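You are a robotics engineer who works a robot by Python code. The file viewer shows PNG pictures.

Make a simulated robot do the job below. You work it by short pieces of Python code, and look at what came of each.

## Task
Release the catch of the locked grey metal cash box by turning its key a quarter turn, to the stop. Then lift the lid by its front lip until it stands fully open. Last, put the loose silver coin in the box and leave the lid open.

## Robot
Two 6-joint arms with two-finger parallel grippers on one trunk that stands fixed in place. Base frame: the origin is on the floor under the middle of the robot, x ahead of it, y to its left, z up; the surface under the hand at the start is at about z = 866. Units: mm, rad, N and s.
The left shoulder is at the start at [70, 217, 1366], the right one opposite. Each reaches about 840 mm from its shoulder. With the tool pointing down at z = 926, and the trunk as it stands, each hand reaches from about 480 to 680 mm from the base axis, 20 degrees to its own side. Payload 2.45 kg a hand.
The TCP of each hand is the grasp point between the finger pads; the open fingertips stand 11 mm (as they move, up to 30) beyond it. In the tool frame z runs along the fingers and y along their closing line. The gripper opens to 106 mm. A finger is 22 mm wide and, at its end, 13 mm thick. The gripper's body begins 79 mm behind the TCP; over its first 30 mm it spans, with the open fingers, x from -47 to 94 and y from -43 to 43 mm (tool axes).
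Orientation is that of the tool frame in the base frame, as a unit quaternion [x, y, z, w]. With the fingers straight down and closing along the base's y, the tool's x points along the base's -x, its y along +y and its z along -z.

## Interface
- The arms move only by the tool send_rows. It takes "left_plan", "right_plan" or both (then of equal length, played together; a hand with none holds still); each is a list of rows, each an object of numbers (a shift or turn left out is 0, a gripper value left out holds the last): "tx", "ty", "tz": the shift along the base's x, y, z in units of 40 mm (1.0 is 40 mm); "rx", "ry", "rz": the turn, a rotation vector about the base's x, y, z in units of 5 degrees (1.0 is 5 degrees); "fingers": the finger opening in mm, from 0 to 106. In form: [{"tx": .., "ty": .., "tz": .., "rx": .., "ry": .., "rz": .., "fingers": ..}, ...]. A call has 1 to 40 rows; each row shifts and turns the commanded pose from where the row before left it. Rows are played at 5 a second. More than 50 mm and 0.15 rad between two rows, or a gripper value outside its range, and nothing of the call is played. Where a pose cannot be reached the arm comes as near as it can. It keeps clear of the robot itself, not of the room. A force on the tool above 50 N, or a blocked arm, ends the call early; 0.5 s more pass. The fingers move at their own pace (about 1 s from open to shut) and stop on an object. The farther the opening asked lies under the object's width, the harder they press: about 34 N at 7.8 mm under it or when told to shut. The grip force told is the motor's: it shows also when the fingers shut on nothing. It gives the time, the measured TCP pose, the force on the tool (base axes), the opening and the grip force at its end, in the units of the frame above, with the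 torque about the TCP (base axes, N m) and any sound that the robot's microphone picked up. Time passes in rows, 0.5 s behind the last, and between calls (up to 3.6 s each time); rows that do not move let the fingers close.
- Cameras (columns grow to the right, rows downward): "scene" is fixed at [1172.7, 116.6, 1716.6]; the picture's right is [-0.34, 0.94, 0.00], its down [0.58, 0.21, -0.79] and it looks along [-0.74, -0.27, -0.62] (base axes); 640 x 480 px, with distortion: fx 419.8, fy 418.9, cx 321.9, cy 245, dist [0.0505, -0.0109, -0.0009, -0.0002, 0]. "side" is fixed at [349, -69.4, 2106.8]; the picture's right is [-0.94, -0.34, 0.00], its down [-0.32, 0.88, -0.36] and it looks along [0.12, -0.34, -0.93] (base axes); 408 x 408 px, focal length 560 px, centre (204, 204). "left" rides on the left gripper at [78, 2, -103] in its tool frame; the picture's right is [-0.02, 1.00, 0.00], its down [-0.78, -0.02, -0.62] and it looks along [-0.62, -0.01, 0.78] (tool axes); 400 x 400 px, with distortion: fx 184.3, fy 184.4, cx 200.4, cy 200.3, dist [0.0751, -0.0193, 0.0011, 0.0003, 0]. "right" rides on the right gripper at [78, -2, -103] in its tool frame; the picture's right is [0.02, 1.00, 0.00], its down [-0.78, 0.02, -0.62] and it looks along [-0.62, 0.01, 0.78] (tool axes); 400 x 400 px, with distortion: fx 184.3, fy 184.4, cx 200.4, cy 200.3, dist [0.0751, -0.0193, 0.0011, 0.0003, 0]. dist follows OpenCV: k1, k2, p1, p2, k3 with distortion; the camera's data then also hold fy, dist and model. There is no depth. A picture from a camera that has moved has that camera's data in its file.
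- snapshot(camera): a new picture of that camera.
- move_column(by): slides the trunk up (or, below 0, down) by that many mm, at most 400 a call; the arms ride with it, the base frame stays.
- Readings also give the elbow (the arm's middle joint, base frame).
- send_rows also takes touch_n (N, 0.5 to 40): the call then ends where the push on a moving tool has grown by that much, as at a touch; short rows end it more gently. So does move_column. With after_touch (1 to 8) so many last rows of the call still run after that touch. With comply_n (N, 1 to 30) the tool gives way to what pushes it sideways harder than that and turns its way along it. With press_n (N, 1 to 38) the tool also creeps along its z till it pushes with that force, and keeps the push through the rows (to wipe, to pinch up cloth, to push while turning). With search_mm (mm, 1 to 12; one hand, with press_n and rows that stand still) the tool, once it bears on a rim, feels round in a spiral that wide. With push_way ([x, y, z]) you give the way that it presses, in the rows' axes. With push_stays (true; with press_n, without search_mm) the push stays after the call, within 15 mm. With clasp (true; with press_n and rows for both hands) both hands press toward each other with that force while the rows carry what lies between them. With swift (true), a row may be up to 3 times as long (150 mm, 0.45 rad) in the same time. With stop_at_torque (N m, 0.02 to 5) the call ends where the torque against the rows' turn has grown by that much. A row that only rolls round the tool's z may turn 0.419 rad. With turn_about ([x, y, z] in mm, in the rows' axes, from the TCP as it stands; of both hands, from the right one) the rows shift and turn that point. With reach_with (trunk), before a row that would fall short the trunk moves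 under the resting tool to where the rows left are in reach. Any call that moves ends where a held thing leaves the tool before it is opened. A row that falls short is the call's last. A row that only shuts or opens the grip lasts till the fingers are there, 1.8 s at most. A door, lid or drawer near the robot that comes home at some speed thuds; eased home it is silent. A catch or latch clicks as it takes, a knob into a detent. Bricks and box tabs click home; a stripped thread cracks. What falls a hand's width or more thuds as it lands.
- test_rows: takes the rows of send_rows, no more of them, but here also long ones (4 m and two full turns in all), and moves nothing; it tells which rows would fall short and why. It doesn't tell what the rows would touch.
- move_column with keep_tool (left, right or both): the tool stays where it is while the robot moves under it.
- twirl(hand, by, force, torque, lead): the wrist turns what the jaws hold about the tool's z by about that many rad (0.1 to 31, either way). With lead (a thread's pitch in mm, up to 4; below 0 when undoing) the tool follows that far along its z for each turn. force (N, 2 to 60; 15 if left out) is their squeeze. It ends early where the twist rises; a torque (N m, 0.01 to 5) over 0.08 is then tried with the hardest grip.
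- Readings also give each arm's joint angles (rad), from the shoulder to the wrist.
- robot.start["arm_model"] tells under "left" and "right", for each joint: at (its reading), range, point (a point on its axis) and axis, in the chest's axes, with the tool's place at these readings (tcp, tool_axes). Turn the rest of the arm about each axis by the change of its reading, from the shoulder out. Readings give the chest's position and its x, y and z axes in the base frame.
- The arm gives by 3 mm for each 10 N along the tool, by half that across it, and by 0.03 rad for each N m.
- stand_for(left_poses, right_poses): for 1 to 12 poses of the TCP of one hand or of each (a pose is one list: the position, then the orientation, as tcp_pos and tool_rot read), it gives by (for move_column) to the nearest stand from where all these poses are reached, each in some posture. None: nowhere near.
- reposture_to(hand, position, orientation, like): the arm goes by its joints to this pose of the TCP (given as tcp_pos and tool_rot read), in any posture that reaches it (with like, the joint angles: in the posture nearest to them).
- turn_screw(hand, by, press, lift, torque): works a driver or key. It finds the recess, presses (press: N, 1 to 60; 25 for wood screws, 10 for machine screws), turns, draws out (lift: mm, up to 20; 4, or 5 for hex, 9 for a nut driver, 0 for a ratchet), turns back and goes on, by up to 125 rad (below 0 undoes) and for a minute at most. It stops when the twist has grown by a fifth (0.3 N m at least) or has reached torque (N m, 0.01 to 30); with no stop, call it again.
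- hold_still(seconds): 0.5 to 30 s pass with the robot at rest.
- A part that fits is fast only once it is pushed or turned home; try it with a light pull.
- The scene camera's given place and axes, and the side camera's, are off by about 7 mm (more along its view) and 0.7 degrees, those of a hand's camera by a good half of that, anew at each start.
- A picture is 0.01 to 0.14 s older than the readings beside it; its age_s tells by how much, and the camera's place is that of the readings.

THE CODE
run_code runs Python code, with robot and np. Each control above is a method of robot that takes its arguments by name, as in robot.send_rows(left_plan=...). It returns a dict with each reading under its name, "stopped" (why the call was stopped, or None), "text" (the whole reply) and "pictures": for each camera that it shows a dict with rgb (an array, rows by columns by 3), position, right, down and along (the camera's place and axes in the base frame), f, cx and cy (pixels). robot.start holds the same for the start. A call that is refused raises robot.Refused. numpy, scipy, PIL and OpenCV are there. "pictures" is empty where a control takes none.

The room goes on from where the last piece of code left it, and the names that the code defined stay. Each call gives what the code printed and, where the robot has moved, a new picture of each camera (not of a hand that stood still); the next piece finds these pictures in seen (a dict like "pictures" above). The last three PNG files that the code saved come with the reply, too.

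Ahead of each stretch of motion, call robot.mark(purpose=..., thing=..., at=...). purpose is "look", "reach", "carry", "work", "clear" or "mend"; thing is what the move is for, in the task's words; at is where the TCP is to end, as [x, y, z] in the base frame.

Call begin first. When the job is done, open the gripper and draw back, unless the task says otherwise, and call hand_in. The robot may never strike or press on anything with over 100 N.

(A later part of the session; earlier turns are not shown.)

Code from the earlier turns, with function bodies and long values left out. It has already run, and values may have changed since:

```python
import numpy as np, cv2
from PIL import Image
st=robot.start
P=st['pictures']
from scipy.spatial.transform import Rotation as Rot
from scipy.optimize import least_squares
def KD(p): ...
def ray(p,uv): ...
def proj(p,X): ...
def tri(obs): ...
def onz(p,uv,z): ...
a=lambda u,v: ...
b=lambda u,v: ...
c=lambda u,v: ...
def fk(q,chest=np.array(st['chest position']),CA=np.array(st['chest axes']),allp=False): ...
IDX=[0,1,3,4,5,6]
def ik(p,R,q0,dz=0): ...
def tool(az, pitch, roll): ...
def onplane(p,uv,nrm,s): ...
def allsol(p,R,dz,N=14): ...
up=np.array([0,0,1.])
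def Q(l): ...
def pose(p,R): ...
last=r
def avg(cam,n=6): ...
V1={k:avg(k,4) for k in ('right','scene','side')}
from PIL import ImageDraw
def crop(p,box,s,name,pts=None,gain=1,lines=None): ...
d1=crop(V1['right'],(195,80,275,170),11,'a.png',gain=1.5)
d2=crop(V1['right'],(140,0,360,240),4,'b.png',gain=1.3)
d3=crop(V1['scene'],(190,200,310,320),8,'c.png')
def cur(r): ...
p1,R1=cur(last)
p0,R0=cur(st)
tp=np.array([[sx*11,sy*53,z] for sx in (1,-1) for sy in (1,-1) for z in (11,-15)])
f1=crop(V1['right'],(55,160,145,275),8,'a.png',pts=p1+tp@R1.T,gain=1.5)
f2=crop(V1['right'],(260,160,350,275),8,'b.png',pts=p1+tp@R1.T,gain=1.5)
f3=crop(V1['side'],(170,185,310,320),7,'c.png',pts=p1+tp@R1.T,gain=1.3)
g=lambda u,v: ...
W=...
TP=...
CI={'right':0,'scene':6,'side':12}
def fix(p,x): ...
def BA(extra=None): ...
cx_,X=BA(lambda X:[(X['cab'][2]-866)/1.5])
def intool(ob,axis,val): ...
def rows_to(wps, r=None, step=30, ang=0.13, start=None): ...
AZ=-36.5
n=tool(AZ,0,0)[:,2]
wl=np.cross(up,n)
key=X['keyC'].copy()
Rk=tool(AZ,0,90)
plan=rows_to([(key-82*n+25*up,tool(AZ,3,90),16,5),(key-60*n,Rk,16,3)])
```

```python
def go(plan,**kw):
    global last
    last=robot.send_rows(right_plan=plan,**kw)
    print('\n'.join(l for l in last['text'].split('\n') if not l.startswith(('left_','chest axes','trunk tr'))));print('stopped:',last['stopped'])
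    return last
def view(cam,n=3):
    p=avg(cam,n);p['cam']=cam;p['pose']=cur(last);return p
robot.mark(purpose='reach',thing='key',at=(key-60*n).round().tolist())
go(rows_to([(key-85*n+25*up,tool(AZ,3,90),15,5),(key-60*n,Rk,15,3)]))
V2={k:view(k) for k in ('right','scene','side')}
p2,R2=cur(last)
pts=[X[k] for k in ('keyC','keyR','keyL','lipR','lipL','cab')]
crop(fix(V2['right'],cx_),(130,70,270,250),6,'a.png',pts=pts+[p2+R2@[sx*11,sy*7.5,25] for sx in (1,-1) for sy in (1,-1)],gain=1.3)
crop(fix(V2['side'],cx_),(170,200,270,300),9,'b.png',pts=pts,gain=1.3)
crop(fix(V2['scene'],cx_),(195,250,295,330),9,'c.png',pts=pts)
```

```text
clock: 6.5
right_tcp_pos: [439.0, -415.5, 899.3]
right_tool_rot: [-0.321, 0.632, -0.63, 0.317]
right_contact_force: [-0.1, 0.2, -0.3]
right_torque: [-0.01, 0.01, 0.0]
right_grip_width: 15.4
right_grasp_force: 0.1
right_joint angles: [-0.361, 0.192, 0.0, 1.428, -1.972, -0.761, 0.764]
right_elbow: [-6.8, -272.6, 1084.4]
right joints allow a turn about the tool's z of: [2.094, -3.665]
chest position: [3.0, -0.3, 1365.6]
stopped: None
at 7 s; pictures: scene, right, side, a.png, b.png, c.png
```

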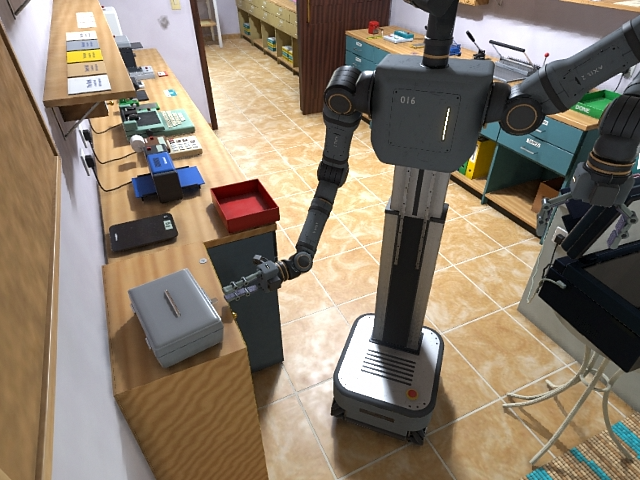

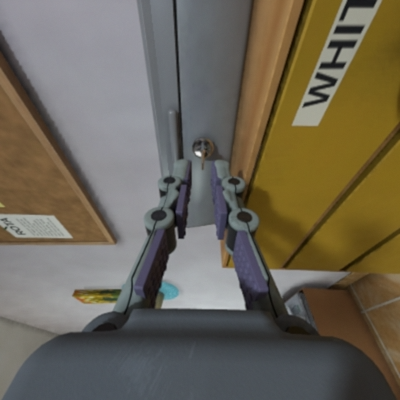

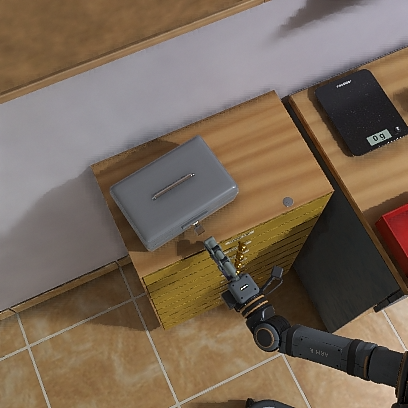

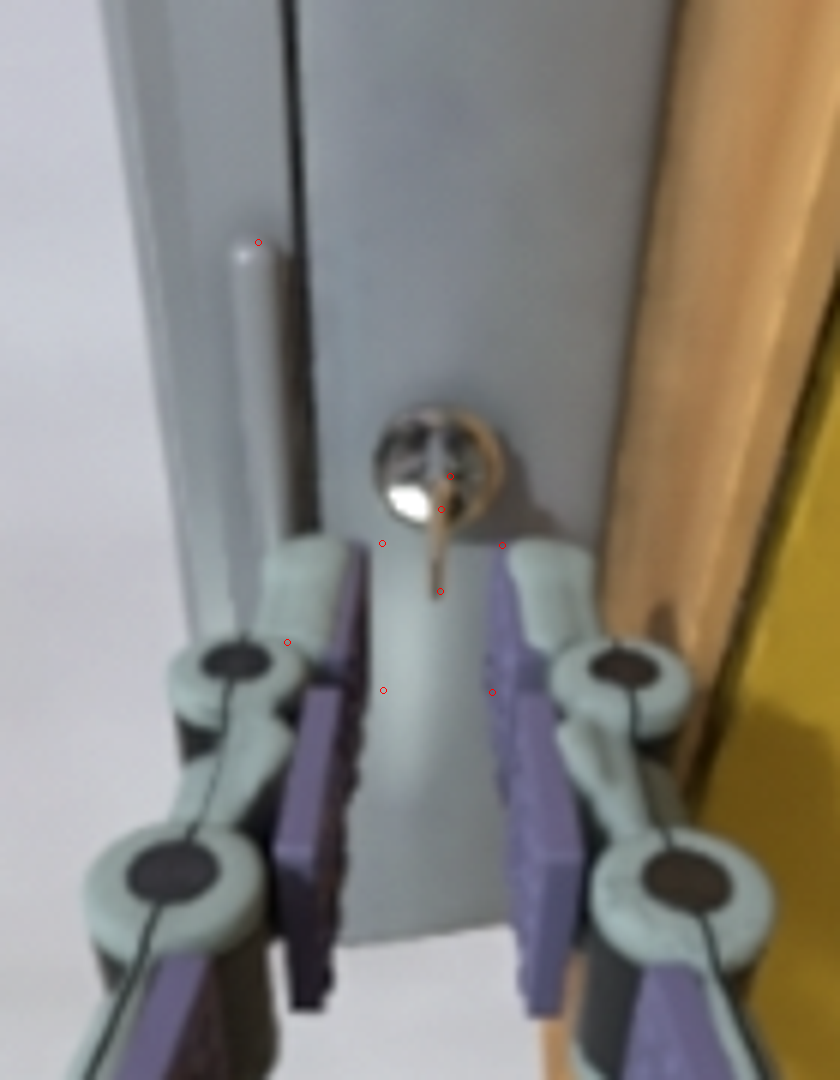

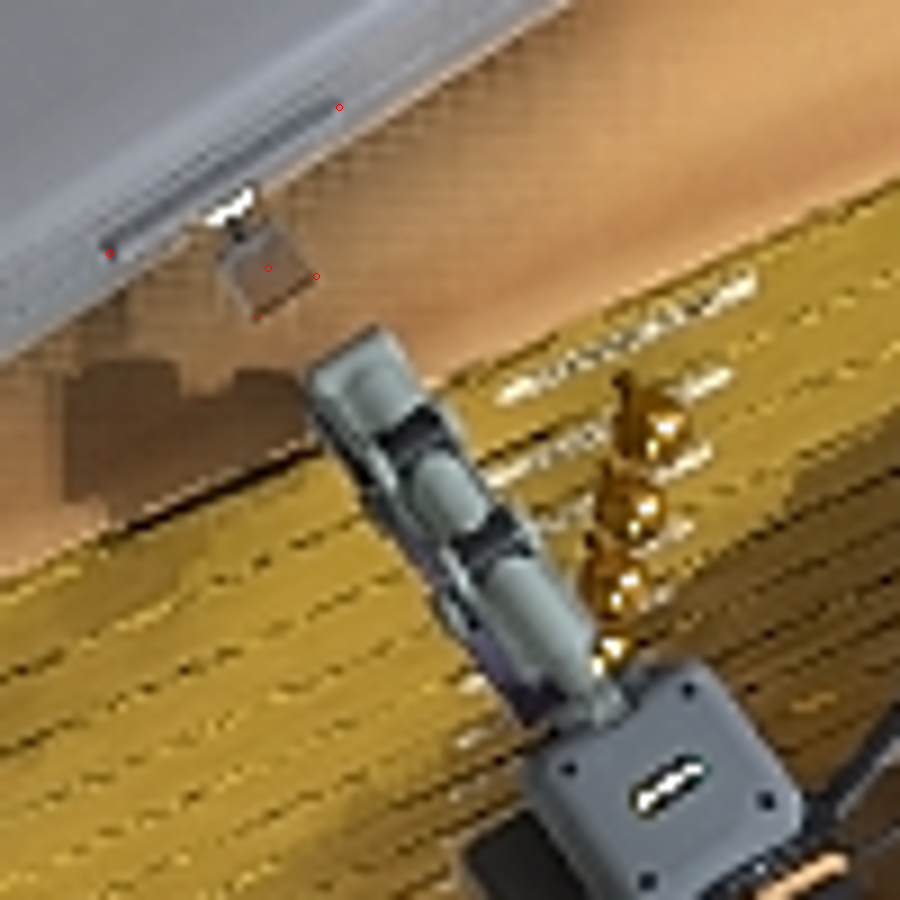

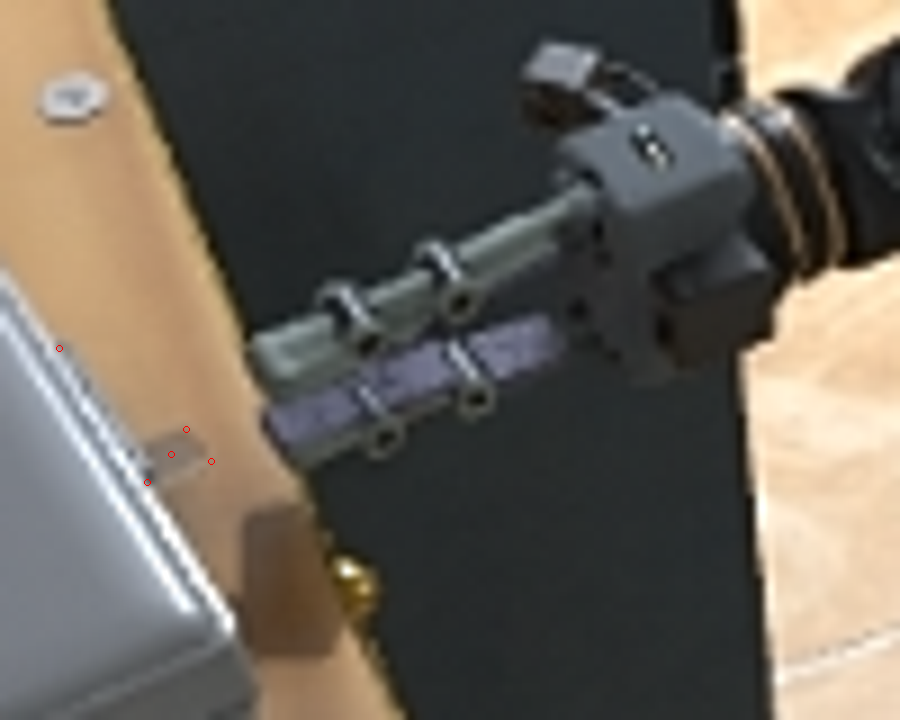

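```python
def pix(p,box,s): return lambda u,v:(p,(box[0]+(u+.5)/s-.5,box[1]+(v+.5)/s-.5))
h1=pix(V2['right'],(130,70),6)
W['keyL'].append(h1(436,600));W['lipR'].append(h1(253,250));W['cab'].append((V2['right'],(220.7,267)))
W['lock']=[h1(438,465),d1(420,495),pix(V2['side'],(170,200),9)(233,212)]
W['label']=[d2(752,358),(V2['right'],(292,125)),pix(V2['side'],(170,200),9)(495,392)]
cx_,X=BA(lambda X:[(X['cab'][2]-866)/1.5])
# seam line from two hand views
def plane(obs):
    (o,d1_),(o2,d2_)=[ray(fix(p,cx_),uv) for p,uv in obs];m=np.cross(d1_,d2_);m/=np.linalg.norm(m);return m,m@o
def line(o1,o2,near):
    m1,s1=plane(o1);m2,s2=plane(o2);d=np.cross(m1,m2);d/=np.linalg.norm(d)
    return np.linalg.solve(np.array([m1,m2,d]),[s1,s2,d@near]),d
sp,sd_=line([d2(348,5),d2(290,790)],[h1(287,5),h1(312,500)],X['keyC']);print('seam',sp,sd_,np.degrees(np.arctan2(sd_[1],sd_[0])))
for k in X: print(k,((X[k]-X['keyC'])@np.stack([n,wl,up],1)).round(1))
print('seam',((sp-X['keyC'])@np.stack([n,wl,up],1)).round(1))
print('tips',intool(h1(366,541),0,11),intool(h1(492,543),0,11),intool(h1(483,700),0,-11))
print('in tool',[(R2.T@(X[k]-p2)).round(1) for k in ('keyC','keyR','keyL','lock')])
# top view, rectified on the lid
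def ortho(p,z,c,size,res,name,ax=None):
    N=int(size/res);u=(np.arange(N)-N/2)*res
    U,Vv=np.meshgrid(u,u);Xw=np.array([c[0],c[1],z])-U.reshape(-1,1)*wl-Vv.reshape(-1,1)*n
    m=proj(fix(p,cx_),Xw).reshape(N,N,2).astype(np.float32)
    im=Image.fromarray(cv2.remap(p['rgb'],m[...,0],m[...,1],cv2.INTER_CUBIC));d=ImageDraw.Draw(im)
    for i in np.arange(-200,201,20):
        for j in np.arange(-200,201,20):
            x,y=N/2+i/res,N/2+j/res;d.ellipse([x-1,y-1,x+1,y+1],fill=(255,0,0) if i or j else (0,255,0))
    im.save(name)
ortho(V2['side'],942,X['keyC']+100*n,360,.4,'a.png');ortho(P['right'],942,X['keyC']+100*n,360,.4,'b.png');ortho(V2['scene'],921,X['keyC']+100*n,360,.4,'c.png')
```

```text
rms 0.8050713804819378 
cams [[ 0.62  0.99  6.02 -0.39 -0.47 -0.14]
 [-5.3  -8.93 14.74  0.71 -0.09  0.33]
 [ 3.24  0.26  9.79  0.27  0.25 -0.04]] tool [ 10.7  53.9  54.4  10.1 -16.3 -23.4 -48.5]
coin [ 319.6 -596.7  868.1] [1.7 1.4 1.7] [0.1, 0.2, 0.1]
keyR [ 476.1 -452.7  898.2] [1.4 0.8 1. ] [0.2, 0.4, 0.6, 0.3]
keyL [ 486.2 -437.3  899.2] [1.3 0.7 0.5] [0.2, 0.4, 0.5, 0.9, 0.5]
keyC [ 488.  -450.4  899.1] [1.4 0.8 1. ] [0.1, 0.4, 0.2, 0.4]
h1 [ 541.5 -550.6  950.8] [1.5 1.  0.9] [0.7, 0.4, 0.2, 0.2]
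h2 [ 601.8 -471.2  950.5] [1.6 1.1 0.9] [0.7, 0.5, 0.4, 0.5]
cab [ 575.9 -310.5  866.2] [1.7 1.2 1. ] [1.4, 0.9, 0.6, 0.3, 1.7]
cabB [ 795.3 -523.1  865.7] [2.4 2.1 1.7] [0.5, 0.5, 0.3]
lipR [ 482.5 -486.5  926.9] [1.2 0.7 0.5] [0.5, 0.5, 0.3, 0.4, 0.6]
lipL [ 522.6 -432.3  926.6] [1.5 1.1 0.8] [0.2, 1.7, 0.7]
knob [ 386.8 -471.   811.3] [1.7 1.5 3.1] [0.5, 0.4, 0.3]
lock [ 502.7 -460.8  899.4] [1.7 0.7 0.7] [0.3, 0.5, 0.6]
label [ 425.  -455.5  849.4] [1.4 0.7 0.8] [0.7, 0.2, 1.1]
seam [ 502.379 -460.761  920.34 ] [-0.586 -0.81   0.002] -125.90647541142886
coin [ -48.4 -217.8  -31. ]
keyR [-8.2 -8.9 -0.9]
keyL [-9.3  9.5  0.1]
keyC [0. 0. 0.]
h1 [102.5 -48.7  51.8]
h2 [103.8  51.   51.4]
cab [-12.6 164.8 -32.9]
cabB [290.2 124.4 -33.4]
lipR [ 17.  -32.3  27.8]
lipL [17.  35.2 27.5]
knob [-69.1 -76.7 -87.8]
lock [17.9  0.3  0.3]
label [-47.7 -41.6 -49.7]
seam [17.7  0.2 21.2]
tips [11.  -9.5 26. ] [11.   6.1 26.2] [-11.    6.1  24.1]
in tool [array([-0.9, -0.1, 60.2]), array([ 7.9,  0.9, 52. ]), array([-10.5,  -0.2,  50.9]), array([-1.2, -0.5, 78.1])]
at 7 s; pictures: a.png, b.png, c.png
```

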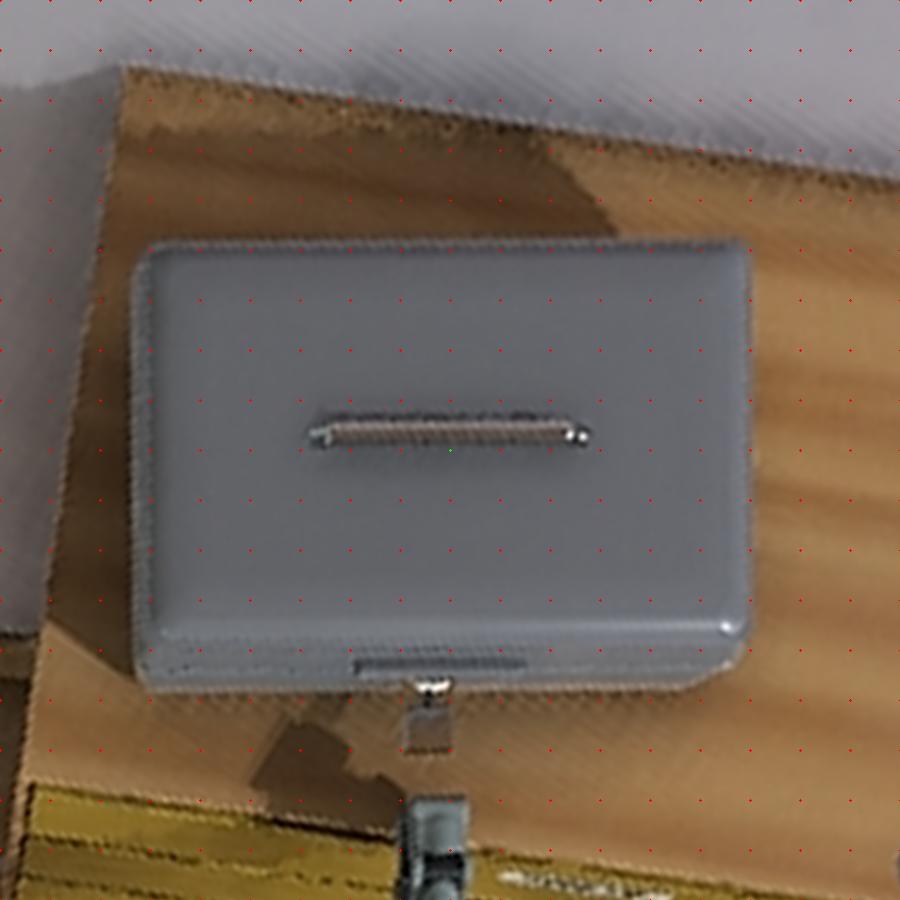

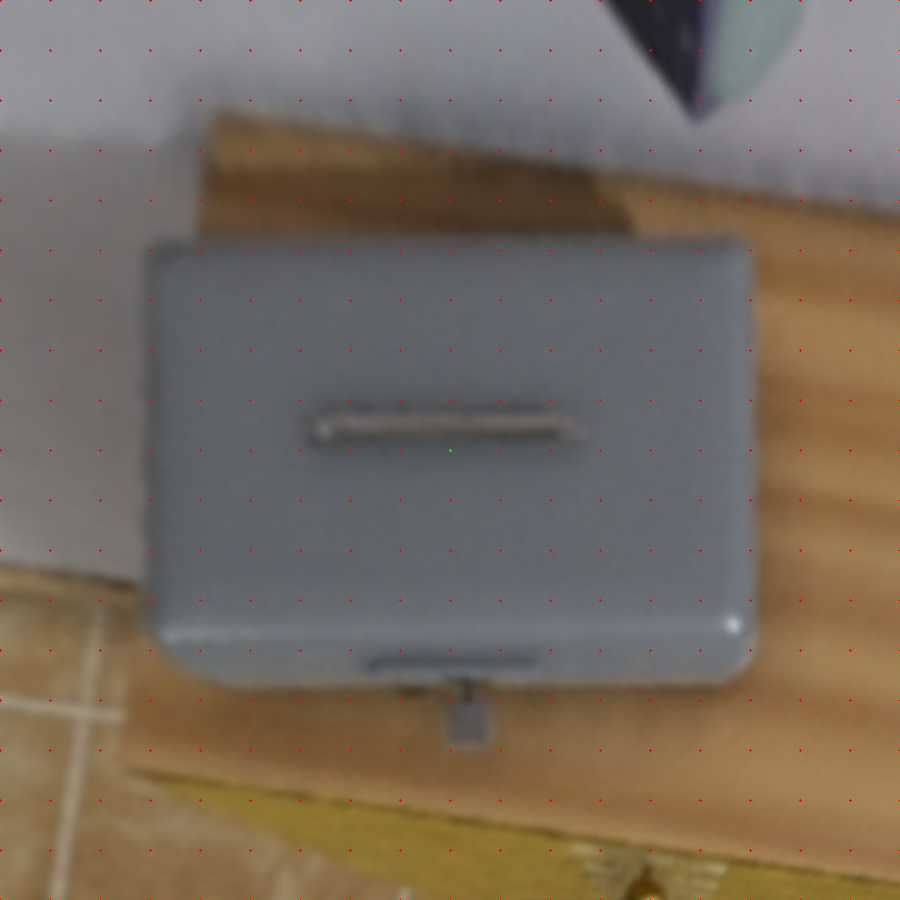

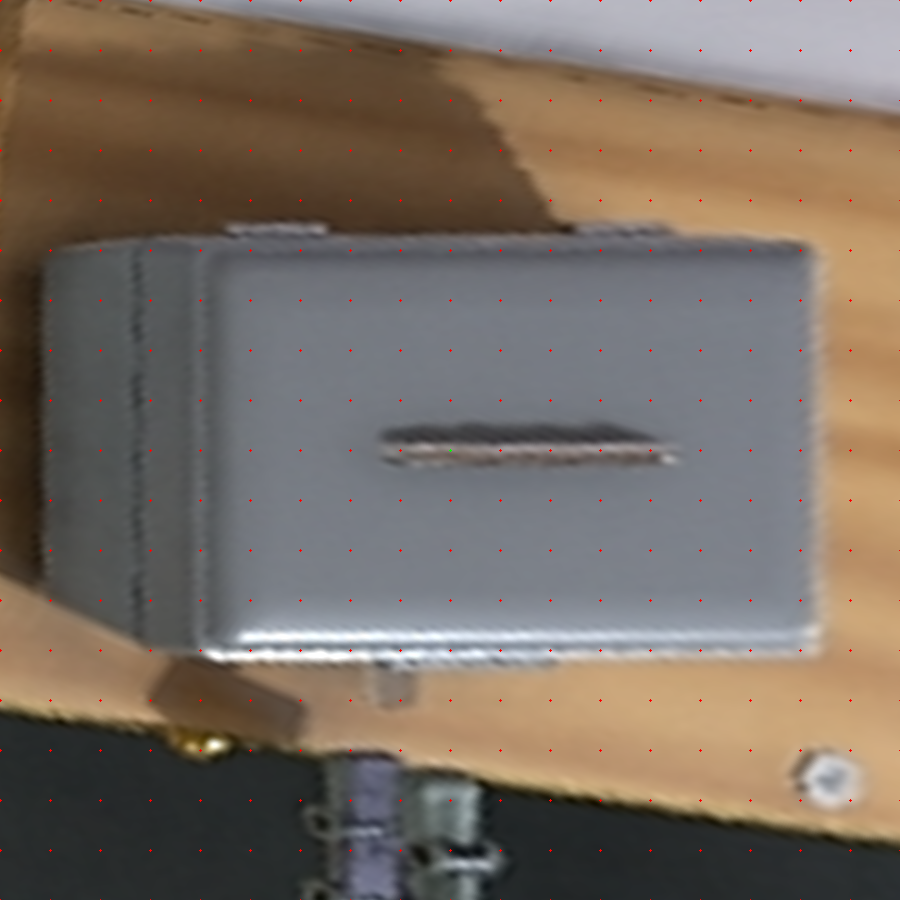

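```python
print([intool(o,0,9) for o in (h1(236,661),h1(623,666),h1(173,872),h1(688,881))])
print([intool(o,0,9) for o in (f1(195,298),f2(510,330),(V1['right'],(34.5,246.5)),(V1['right'],(368,253)))])
AZ=-36.0;n=tool(AZ,0,0)[:,2];wl=np.cross(up,n);B=np.stack([n,wl,up],1)
key=X['keyC']+0.3*wl;key[2]=898.3;Rk=tool(AZ,0,90)
robot.mark(purpose='reach',thing='key',at=(key-19*n).round().tolist())
go(rows_to([(key-30*n,Rk,None,3),(key-19*n,Rk,None,2)]),touch_n=6)
V3=view('right');p3,R3=cur(last);print((p3-key)@B)
h3=crop(fix(V3,cx_),(140,70,270,250),6,'a.png',pts=[X[k] for k in ('keyR','keyL','lipR','lipL','lock')],gain=1.4)
```

```text
[array([  9. , -22.2,   1.4]), array([ 9. , 19.4,  1.9]), array([  9. , -22.9, -31.4]), array([  9. ,  20.5, -31.4])]
[array([  9. , -68.3, -17. ]), array([  9. ,  68.7, -16.4]), array([  9. , -68.6, -50.4]), array([  9. ,  69. , -50.8])]
clock: 8.7
right_tcp_pos: [472.2, -439.0, 899.0]
right_tool_rot: [-0.318, 0.632, -0.63, 0.319]
right_contact_force: [-0.5, -0.9, -0.4]
right_torque: [0.01, -0.04, 0.05]
right_grip_width: 15.4
right_grasp_force: 0.0
right_joint angles: [-0.251, 0.236, 0.0, 1.321, -1.948, -0.735, 0.789]
right_elbow: [25.1, -288.3, 1077.7]
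right joints allow a turn about the tool's z of: [2.094, -3.665]
chest position: [3.0, -0.4, 1365.6]
stopped: None
[-19.532  -0.364   0.7  ]
at 9 s; pictures: scene, right, side, a.png
```

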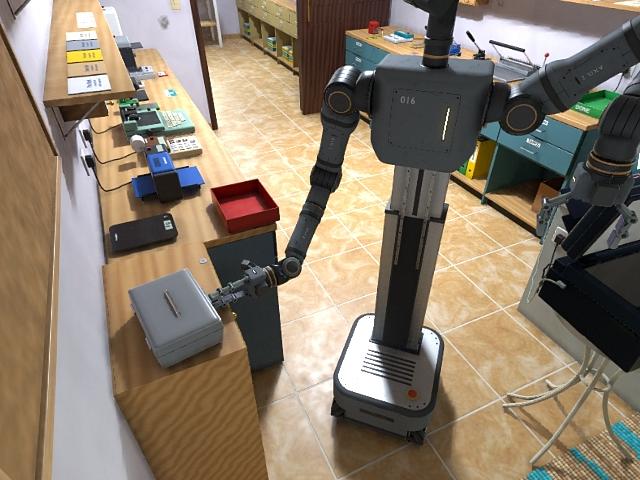

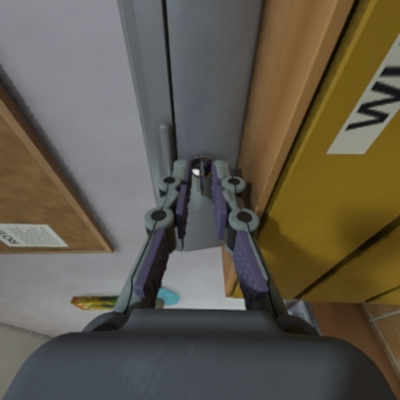

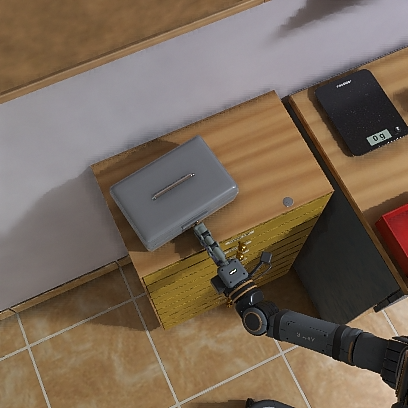

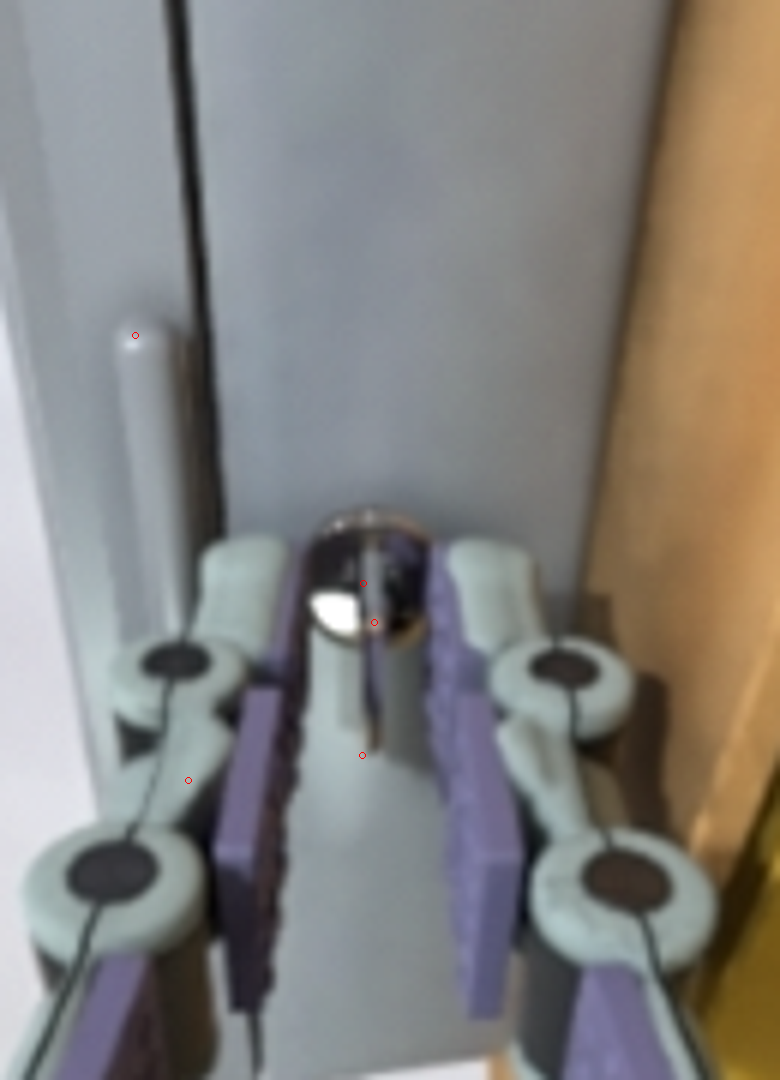

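```python
go([{'fingers':0.0}])
def rollrows(degs,ax=None):
    ax=n if ax is None else ax
    return [dict(rx=float(ax[0]*d/5),ry=float(ax[1]*d/5),rz=float(ax[2]*d/5)) for d in degs]
def status():
    p,R=cur(last)
    print('pos',((p-key)@B).round(1),'rot vs grasp',(np.degrees(Rot.from_matrix(R@Rk.T).as_rotvec())@B).round(1),'F',(np.array(last['right_contact_force'])@B).round(1),'T',(np.array(last['right_torque'])@B).round(2))
status()
if np.linalg.norm(last['right_contact_force'])<10:
    robot.mark(purpose='work',thing='key',at=(key-19*n).round().tolist())
    go(rollrows([1.5,1.5,2,2,2,3]),stop_at_torque=0.25);status()
V=view('right',2);crop(V,(130,90,280,250),6,'a.png',gain=1.4)
```

```text
clock: 9.2
right_tcp_pos: [472.4, -439.0, 898.5]
right_tool_rot: [0.322, -0.629, 0.631, -0.321]
right_contact_force: [0.1, 0.9, 0.1]
right_mean force: [0.49, 0.41, -0.1]
right_torque: [0.0, 0.01, -0.03]
right_grip_width: 2.6
right_grasp_force: 28.7
right_joint angles: [-0.251, 0.237, 0.0, 1.314, -1.967, -0.735, 0.803]
right_elbow: [28.9, -288.0, 1074.9]
right joints allow a turn about the tool's z of: [2.094, -3.665]
chest position: [3.3, -0.5, 1365.5]
stopped: None
pos [-19.4  -0.2   0.2] rot vs grasp [-0.1 -0.1  0.1] F [-0.4  0.8  0.1] T [-0.01  0.01 -0.03]
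clock: 10.1
right_tcp_pos: [472.4, -439.1, 898.6]
right_tool_rot: [-0.32, 0.63, -0.629, 0.323]
right_contact_force: [1.0, 1.3, -0.6]
right_torque: [-0.09, 0.11, -0.05]
right_grip_width: 2.6
right_grasp_force: 30.7
right_joint angles: [-0.251, 0.237, 0.0, 1.314, -1.965, -0.733, 0.81]
right_elbow: [28.9, -288.0, 1074.9]
right joints allow a turn about the tool's z of: [2.094, -3.84]
chest position: [3.0, -0.5, 1365.6]
stopped in row 3 (right hand): the torque grew by the amount asked; the commanded pose is now the measured one
stopped: stopped in row 3 (right hand): the torque grew by the amount asked; the commanded pose is now the measured one
pos [-19.3  -0.3   0.3] rot vs grasp [ 0.3 -0.   0.1] F [ 0.   1.6 -0.6] T [-0.14  0.04 -0.05]
at 10 s; pictures: scene, right, side, a.png
```

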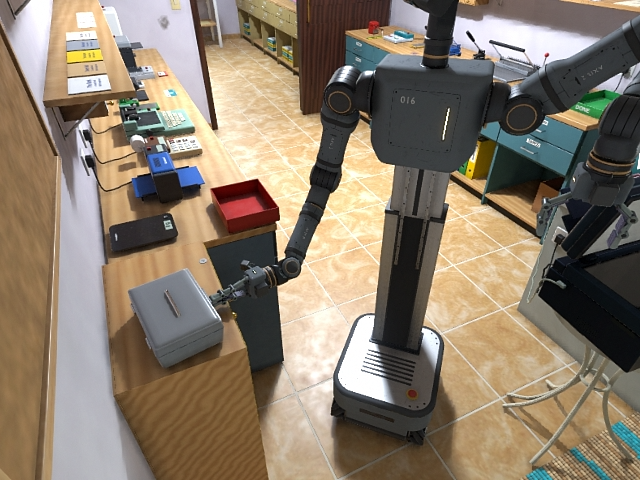

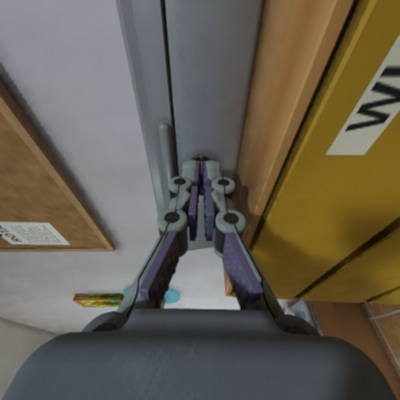

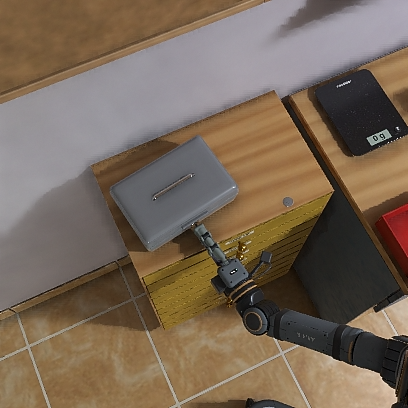

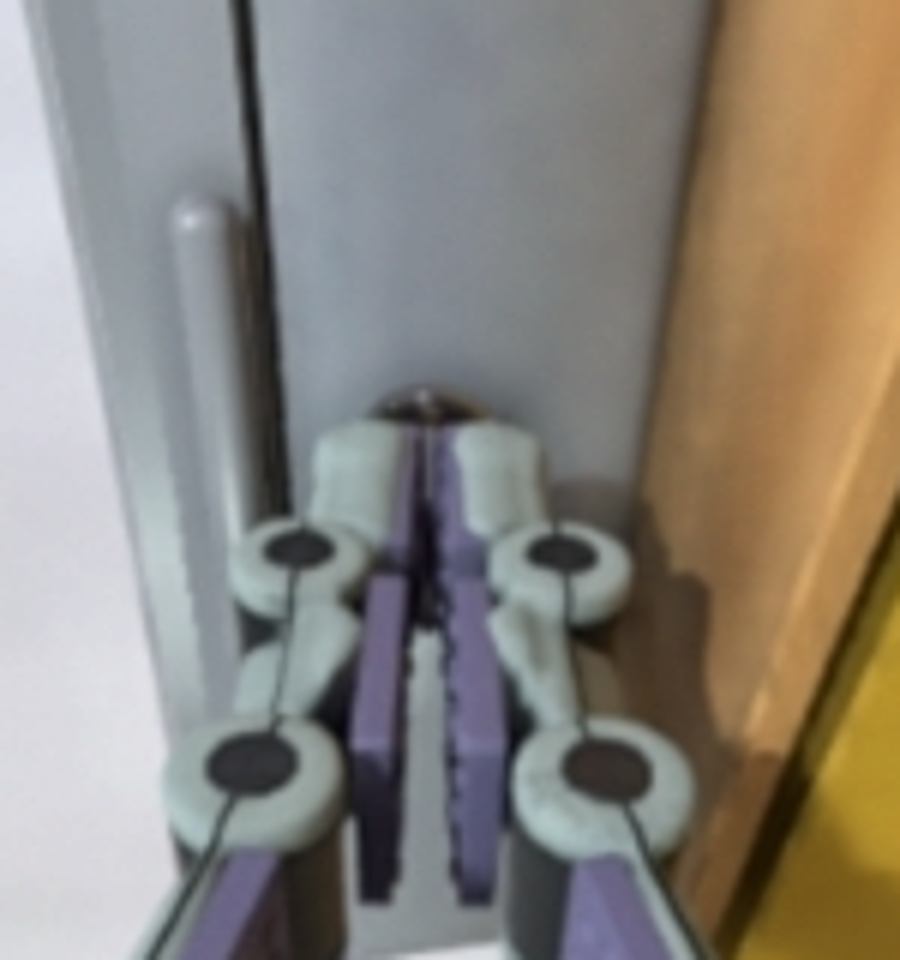

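```python
robot.mark(purpose='work',thing='key',at=(key-19*n).round().tolist())
go(rollrows([-d for d in [2,3,4,6,8,9,9,9,9,8,7,5,4,3,2,2,1.5,1.5,1.5,1.5,1.5]]),stop_at_torque=0.42);status()
V=view('right',2);crop(V,(130,90,280,250),6,'a.png',gain=1.4)
```

```text
clock: 14.3
right_tcp_pos: [472.5, -438.9, 898.8]
right_tool_rot: [0.675, -0.215, 0.671, 0.22]
right_contact_force: [0.2, -1.2, 1.5]
right_torque: [0.13, -0.05, 0.01]
right_grip_width: 2.6
right_grasp_force: 31.0
right_joint angles: [-0.253, 0.239, 0.0, 1.319, -1.958, -0.73, -0.78]
right_elbow: [23.3, -287.2, 1078.3]
right joints allow a turn about the tool's z of: [3.665, -2.094]
chest position: [3.0, -0.4, 1365.5]
stopped in row 19 (right hand): the torque grew by the amount asked; the commanded pose is now the measured one
stopped: stopped in row 19 (right hand): the torque grew by the amount asked; the commanded pose is now the measured one
pos [-19.3  -0.1   0.5] rot vs grasp [-90.5   0.    0.3] F [ 0.9 -0.9  1.5] T [0.13 0.04 0.01]
at 14 s; pictures: scene, right, side, a.png
```

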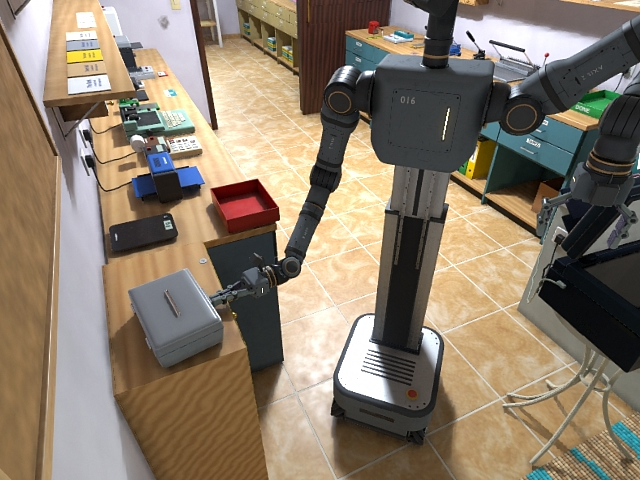

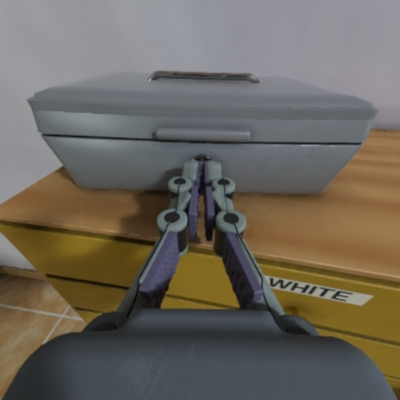

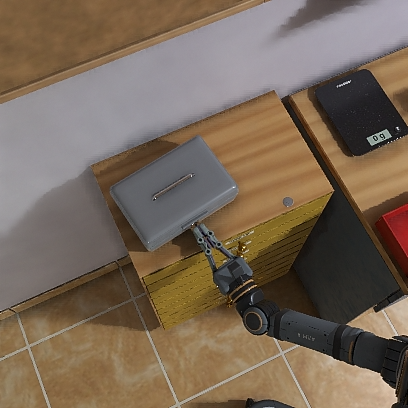

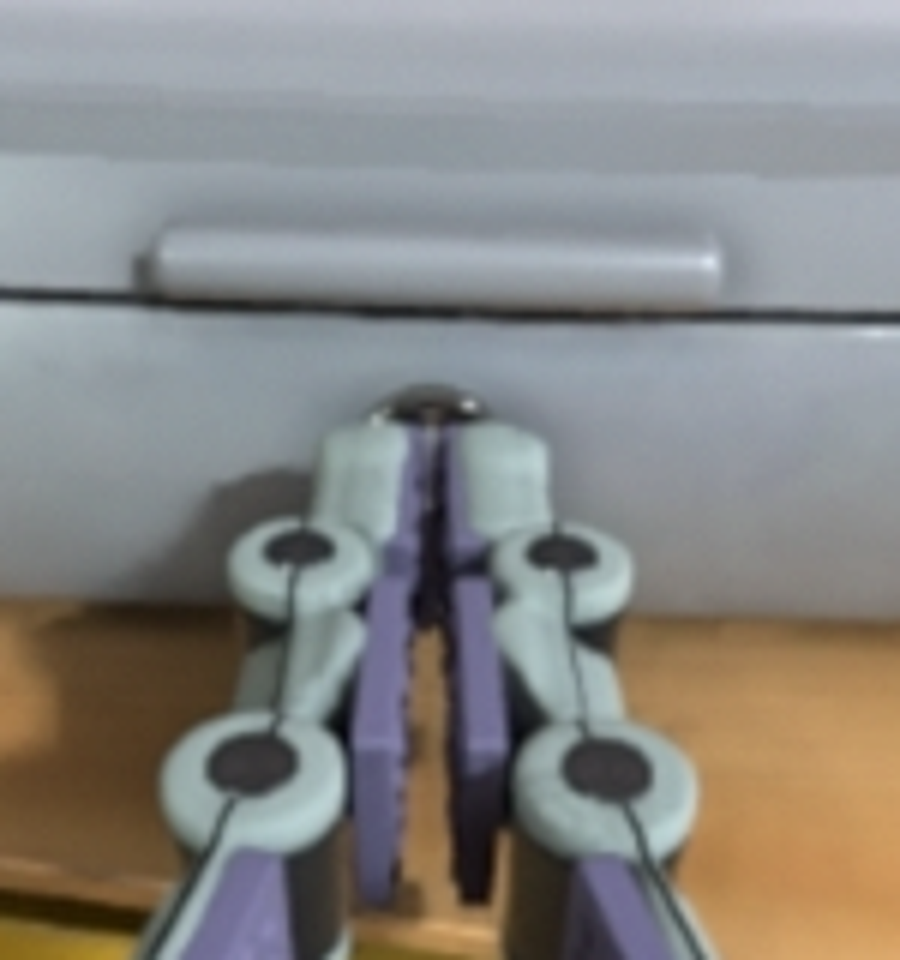

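```python
V4=view('right',6)
k4=crop(V4,(140,110,200,160),16,'a.png',gain=1.4)
k3=crop(V3,(145,110,195,160),16,'b.png',gain=1.5)
h4=pix(V4,(130,90),6);h3=pix(V3,(140,70),6)
def sec(ob,ns=(10,12,14,16,18,20)):
    o,d=ray(fix(ob[0],cx_),ob[1]);o=(o-key)@B;d=d@B
    return [(s,round(float(o[2]+d[2]*(s-o[0])/d[0]),1)) for s in ns],'lat',round(float(o[1]+d[1]*(16-o[0])/d[0]),1)
for nm,ob in [('V4 lip low',h4(430,303)),('V4 lip root',h4(430,229)),('V4 seam',h4(430,309)),('V4 lipLend',h4(155,262)),('V4 lipRend',h4(722,270)),('V3 lip top',h3(116,350)),('V3 lip top',h3(145,620)),('V3 root',h3(190,380)),('V3 seam',h3(203,300)),('V2 top',h1(233,270)),('V2 seam',h1(298,200)),('V1 low',d1(250,200)),('V1 seam',d1(255,400)),('V1 root',d1(188,200)),('V4 bottom',h4(800,620)),('V3 bottom',h3(625,300)),('V1 bottom',d1(660,300))]:
    print(nm,*sec(ob))
S4=view('scene',8);crop(S4,(190,275,230,320),20,'c.png')
```

```text
V4 lip low [(10, 25.8), (12, 25.0), (14, 24.3), (16, 23.5), (18, 22.7), (20, 22.0)] lat -0.5
V4 lip root [(10, 34.1), (12, 33.5), (14, 32.8), (16, 32.2), (18, 31.5), (20, 30.9)] lat -0.2
V4 seam [(10, 25.1), (12, 24.3), (14, 23.5), (16, 22.8), (18, 22.0), (20, 21.2)] lat -0.5
V4 lipLend [(10, 29.4), (12, 28.7), (14, 28.0), (16, 27.2), (18, 26.5), (20, 25.8)] lat 32.5
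V4 lipRend [(10, 30.4), (12, 29.7), (14, 29.0), (16, 28.3), (18, 27.6), (20, 26.9)] lat -35.1
V3 lip top [(10, 29.6), (12, 30.1), (14, 30.5), (16, 31.0), (18, 31.4), (20, 31.8)] lat -31.3
V3 lip top [(10, 30.4), (12, 30.8), (14, 31.3), (16, 31.7), (18, 32.2), (20, 32.6)] lat 5.2
V3 root [(10, 21.6), (12, 21.9), (14, 22.2), (16, 22.5), (18, 22.8), (20, 23.1)] lat -28.0
V3 seam [(10, 19.4), (12, 19.6), (14, 19.9), (16, 20.2), (18, 20.5), (20, 20.7)] lat -37.1
V2 top [(10, 30.9), (12, 31.2), (14, 31.5), (16, 31.8), (18, 32.1), (20, 32.5)] lat -29.7
V2 seam [(10, 21.2), (12, 21.4), (14, 21.6), (16, 21.8), (18, 22.0), (20, 22.2)] lat -39.0
V1 low [(10, 28.0), (12, 27.1), (14, 26.2), (16, 25.3), (18, 24.4), (20, 23.5)] lat -29.3
V1 seam [(10, 25.9), (12, 25.0), (14, 24.1), (16, 23.2), (18, 22.3), (20, 21.3)] lat -11.4
V1 root [(10, 34.3), (12, 33.5), (14, 32.7), (16, 31.8), (18, 31.0), (20, 30.1)] lat -29.6
V4 bottom [(10, -18.4), (12, -19.9), (14, -21.4), (16, -22.8), (18, -24.3), (20, -25.7)] lat -56.8
V3 bottom [(10, -27.1), (12, -27.6), (14, -28.0), (16, -28.4), (18, -28.9), (20, -29.3)] lat -37.8
V1 bottom [(10, -19.1), (12, -20.4), (14, -21.8), (16, -23.2), (18, -24.5), (20, -25.9)] lat -17.7
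at 14 s; pictures: a.png, b.png, c.png
```

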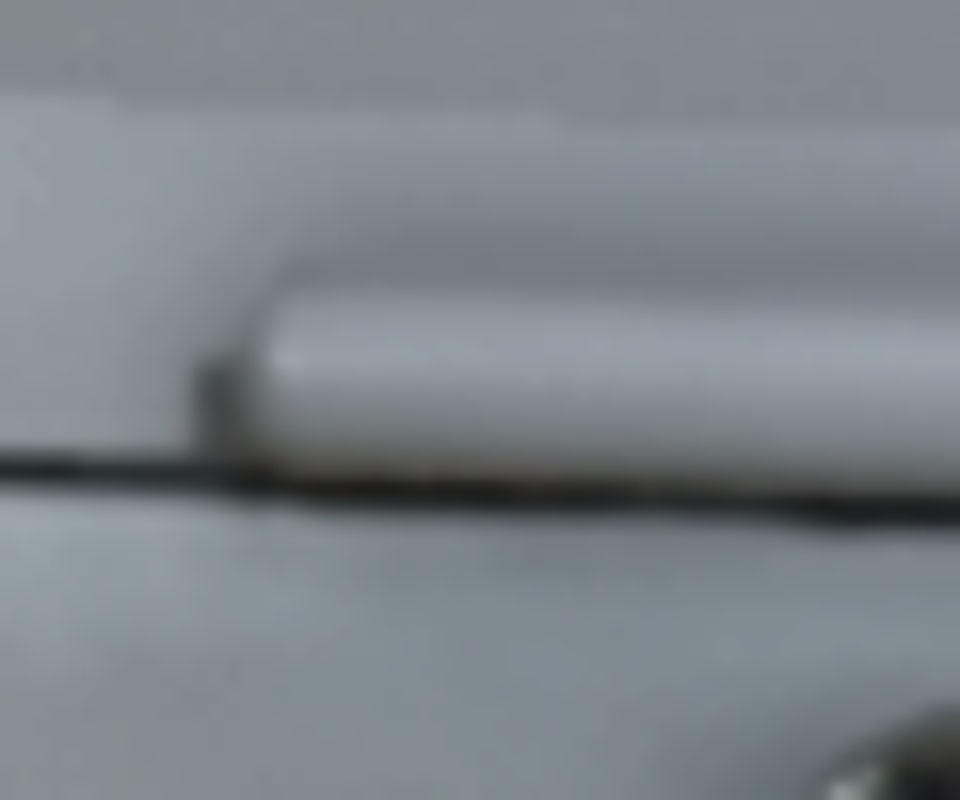

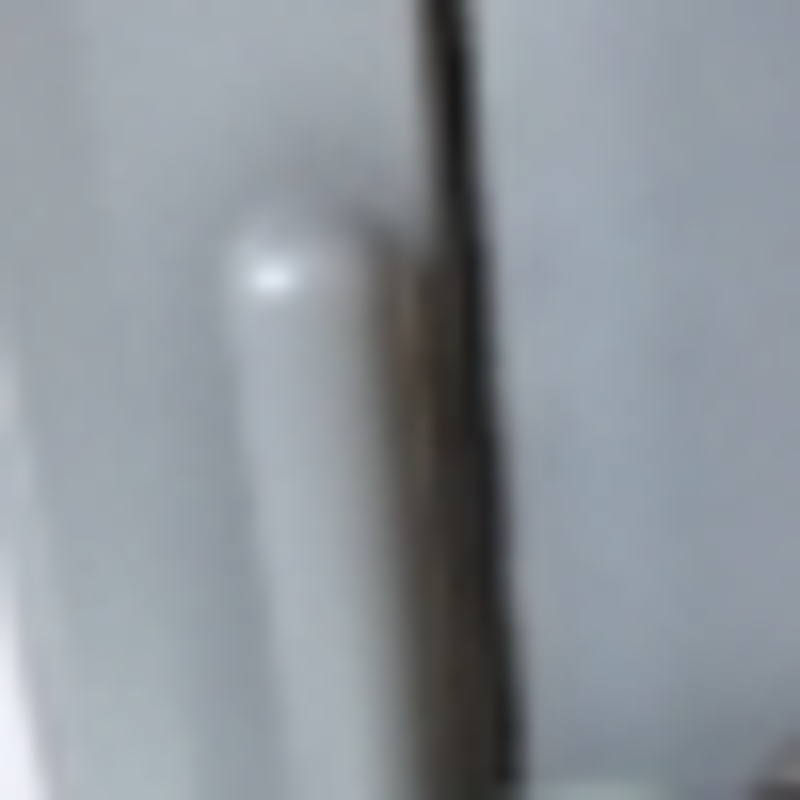

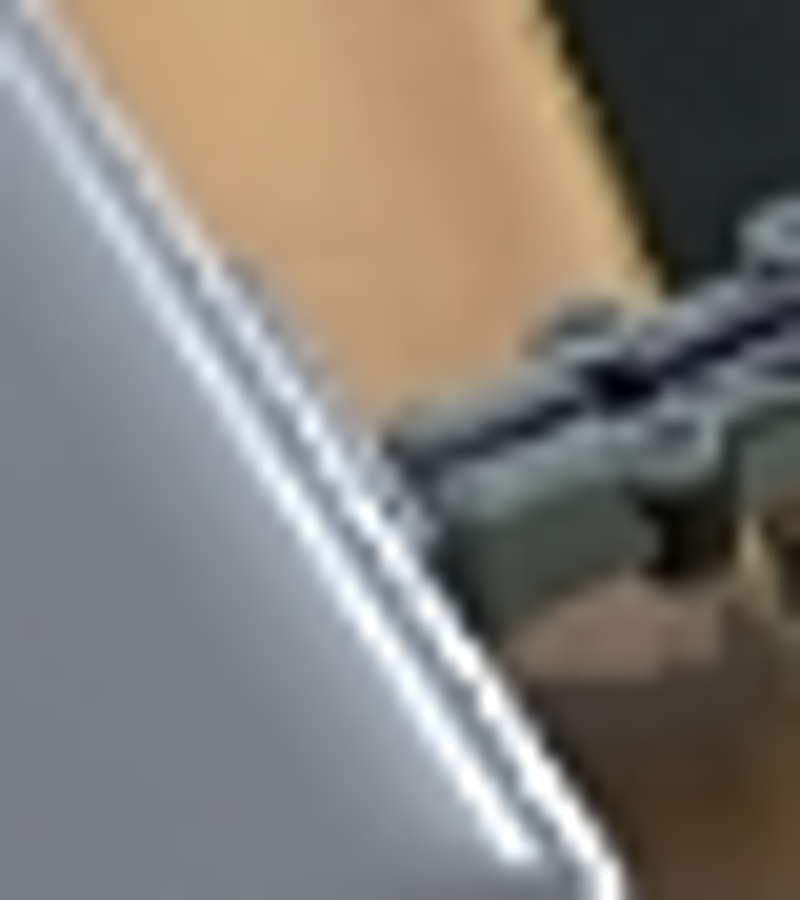

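```python
L=lambda a,b,c: key+B@np.array([a,b,c],float)
LAT=-22;HN,HZ=187.,22.
def lidpt(th,a,c,lat=None):
    t=np.radians(th);da,dc=a-HN,c-HZ
    return L(HN+da*np.cos(t)+dc*np.sin(t),LAT if lat is None else lat,HZ-da*np.sin(t)+dc*np.cos(t))
q=np.array(last['right_joint angles']);q[6]+=1.57
for th in (0,15,30,45,60,75,90,100,110,120):
    R=tool(AZ,min(th,55),90);p=lidpt(th,19,27.3)-26*R[:,2]
    q,e=ik(p,R,q);print(th,p.round(),q[IDX].round(2),round(e,1))
robot.mark(purpose='clear',thing='key',at=L(-28,0,14).round().tolist())
go([{'fingers':17.0}]+rows_to([(L(-28,0,14),tool(AZ,0,0),None,2)]))
robot.mark(purpose='reach',thing='front lip of the lid',at=L(-8,LAT,27).round().tolist())
go(rows_to([(L(-34,-5,27),tool(AZ,0,8),None,2),(L(-34,LAT,27.3),tool(AZ,0,66),None,7),(L(-20,LAT,27.0),Rk,None,3)]));status()
V5=view('right',4)
lipm=lambda th,lat:[lidpt(th,a,c,lat) for a,c in ((20,45),(20,31),(14,31),(14,23.5),(20,23.5),(20,22))]
h5=crop(fix(V5,cx_),(165,125,265,215),10,'a.png',gain=1.4,lines=[lipm(0,-34)])
crop(view('side'),(170,200,250,280),10,'b.png',gain=1.3)
```

```text
0 [ 470. -464.  926.] [-0.3   0.32  1.42 -1.81 -0.71  0.71] 0.0
15 [ 476. -469.  976.] [-0.41  0.54  1.81 -0.9  -0.74  0.01] 0.0
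30 [ 493. -481. 1022.] [-0.36  0.89  1.98 -0.18 -0.98 -0.26] 0.0
45 [ 519. -499. 1061.] [-0.15  1.08  1.91  0.39 -1.15 -0.5 ] 0.0
60 [ 550. -522. 1090.] [ 0.2   0.94  1.69  0.56 -1.37 -0.86] 0.0
75 [ 583. -547. 1105.] [ 0.39  0.83  1.5   0.49 -1.4  -1.02] 0.0
90 [ 619. -572. 1110.] [ 0.59  0.73  1.26  0.39 -1.36 -1.18] 0.0
100 [ 642. -589. 1106.] [ 0.73  0.67  1.06  0.33 -1.29 -1.27] 0.0
110 [ 665. -606. 1098.] [ 0.89  0.62  0.8   0.26 -1.18 -1.35] 0.0
120 [ 686. -621. 1084.] [ 1.18  0.57  0.31  0.14 -0.94 -1.46] 0.0
clock: 15.7
right_tcp_pos: [465.0, -434.9, 912.3]
right_tool_rot: [0.673, -0.217, 0.673, 0.217]
right_contact_force: [0.4, -0.7, -0.1]
right_torque: [0.02, -0.03, 0.0]
right_grip_width: 16.8
right_grasp_force: 0.1
right_joint angles: [-0.304, 0.243, 0.0, 1.41, -1.904, -0.724, -0.838]
right_elbow: [9.9, -287.6, 1079.4]
right joints allow a turn about the tool's z of: [3.84, -2.094]
chest position: [2.6, -0.2, 1365.6]
stopped: None
clock: 18.6
right_tcp_pos: [460.6, -456.5, 925.2]
right_tool_rot: [-0.323, 0.632, -0.627, 0.32]
right_contact_force: [0.8, 0.3, 0.6]
right_torque: [0.04, -0.01, -0.01]
right_grip_width: 16.8
right_grasp_force: 0.0
right_joint angles: [-0.34, 0.318, 0.0, 1.466, -1.799, -0.716, 0.698]
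right_elbow: [1.5, -307.4, 1091.0]
right joints allow a turn about the tool's z of: [2.269, -3.665]
chest position: [2.9, -0.5, 1365.6]
stopped: None
pos [-18.6 -21.3  26.9] rot vs grasp [-0.   0.5  0.1] F [0.5 0.7 0.6] T [ 0.04  0.02 -0.01]
at 19 s; pictures: scene, right, side, a.png, b.png
```

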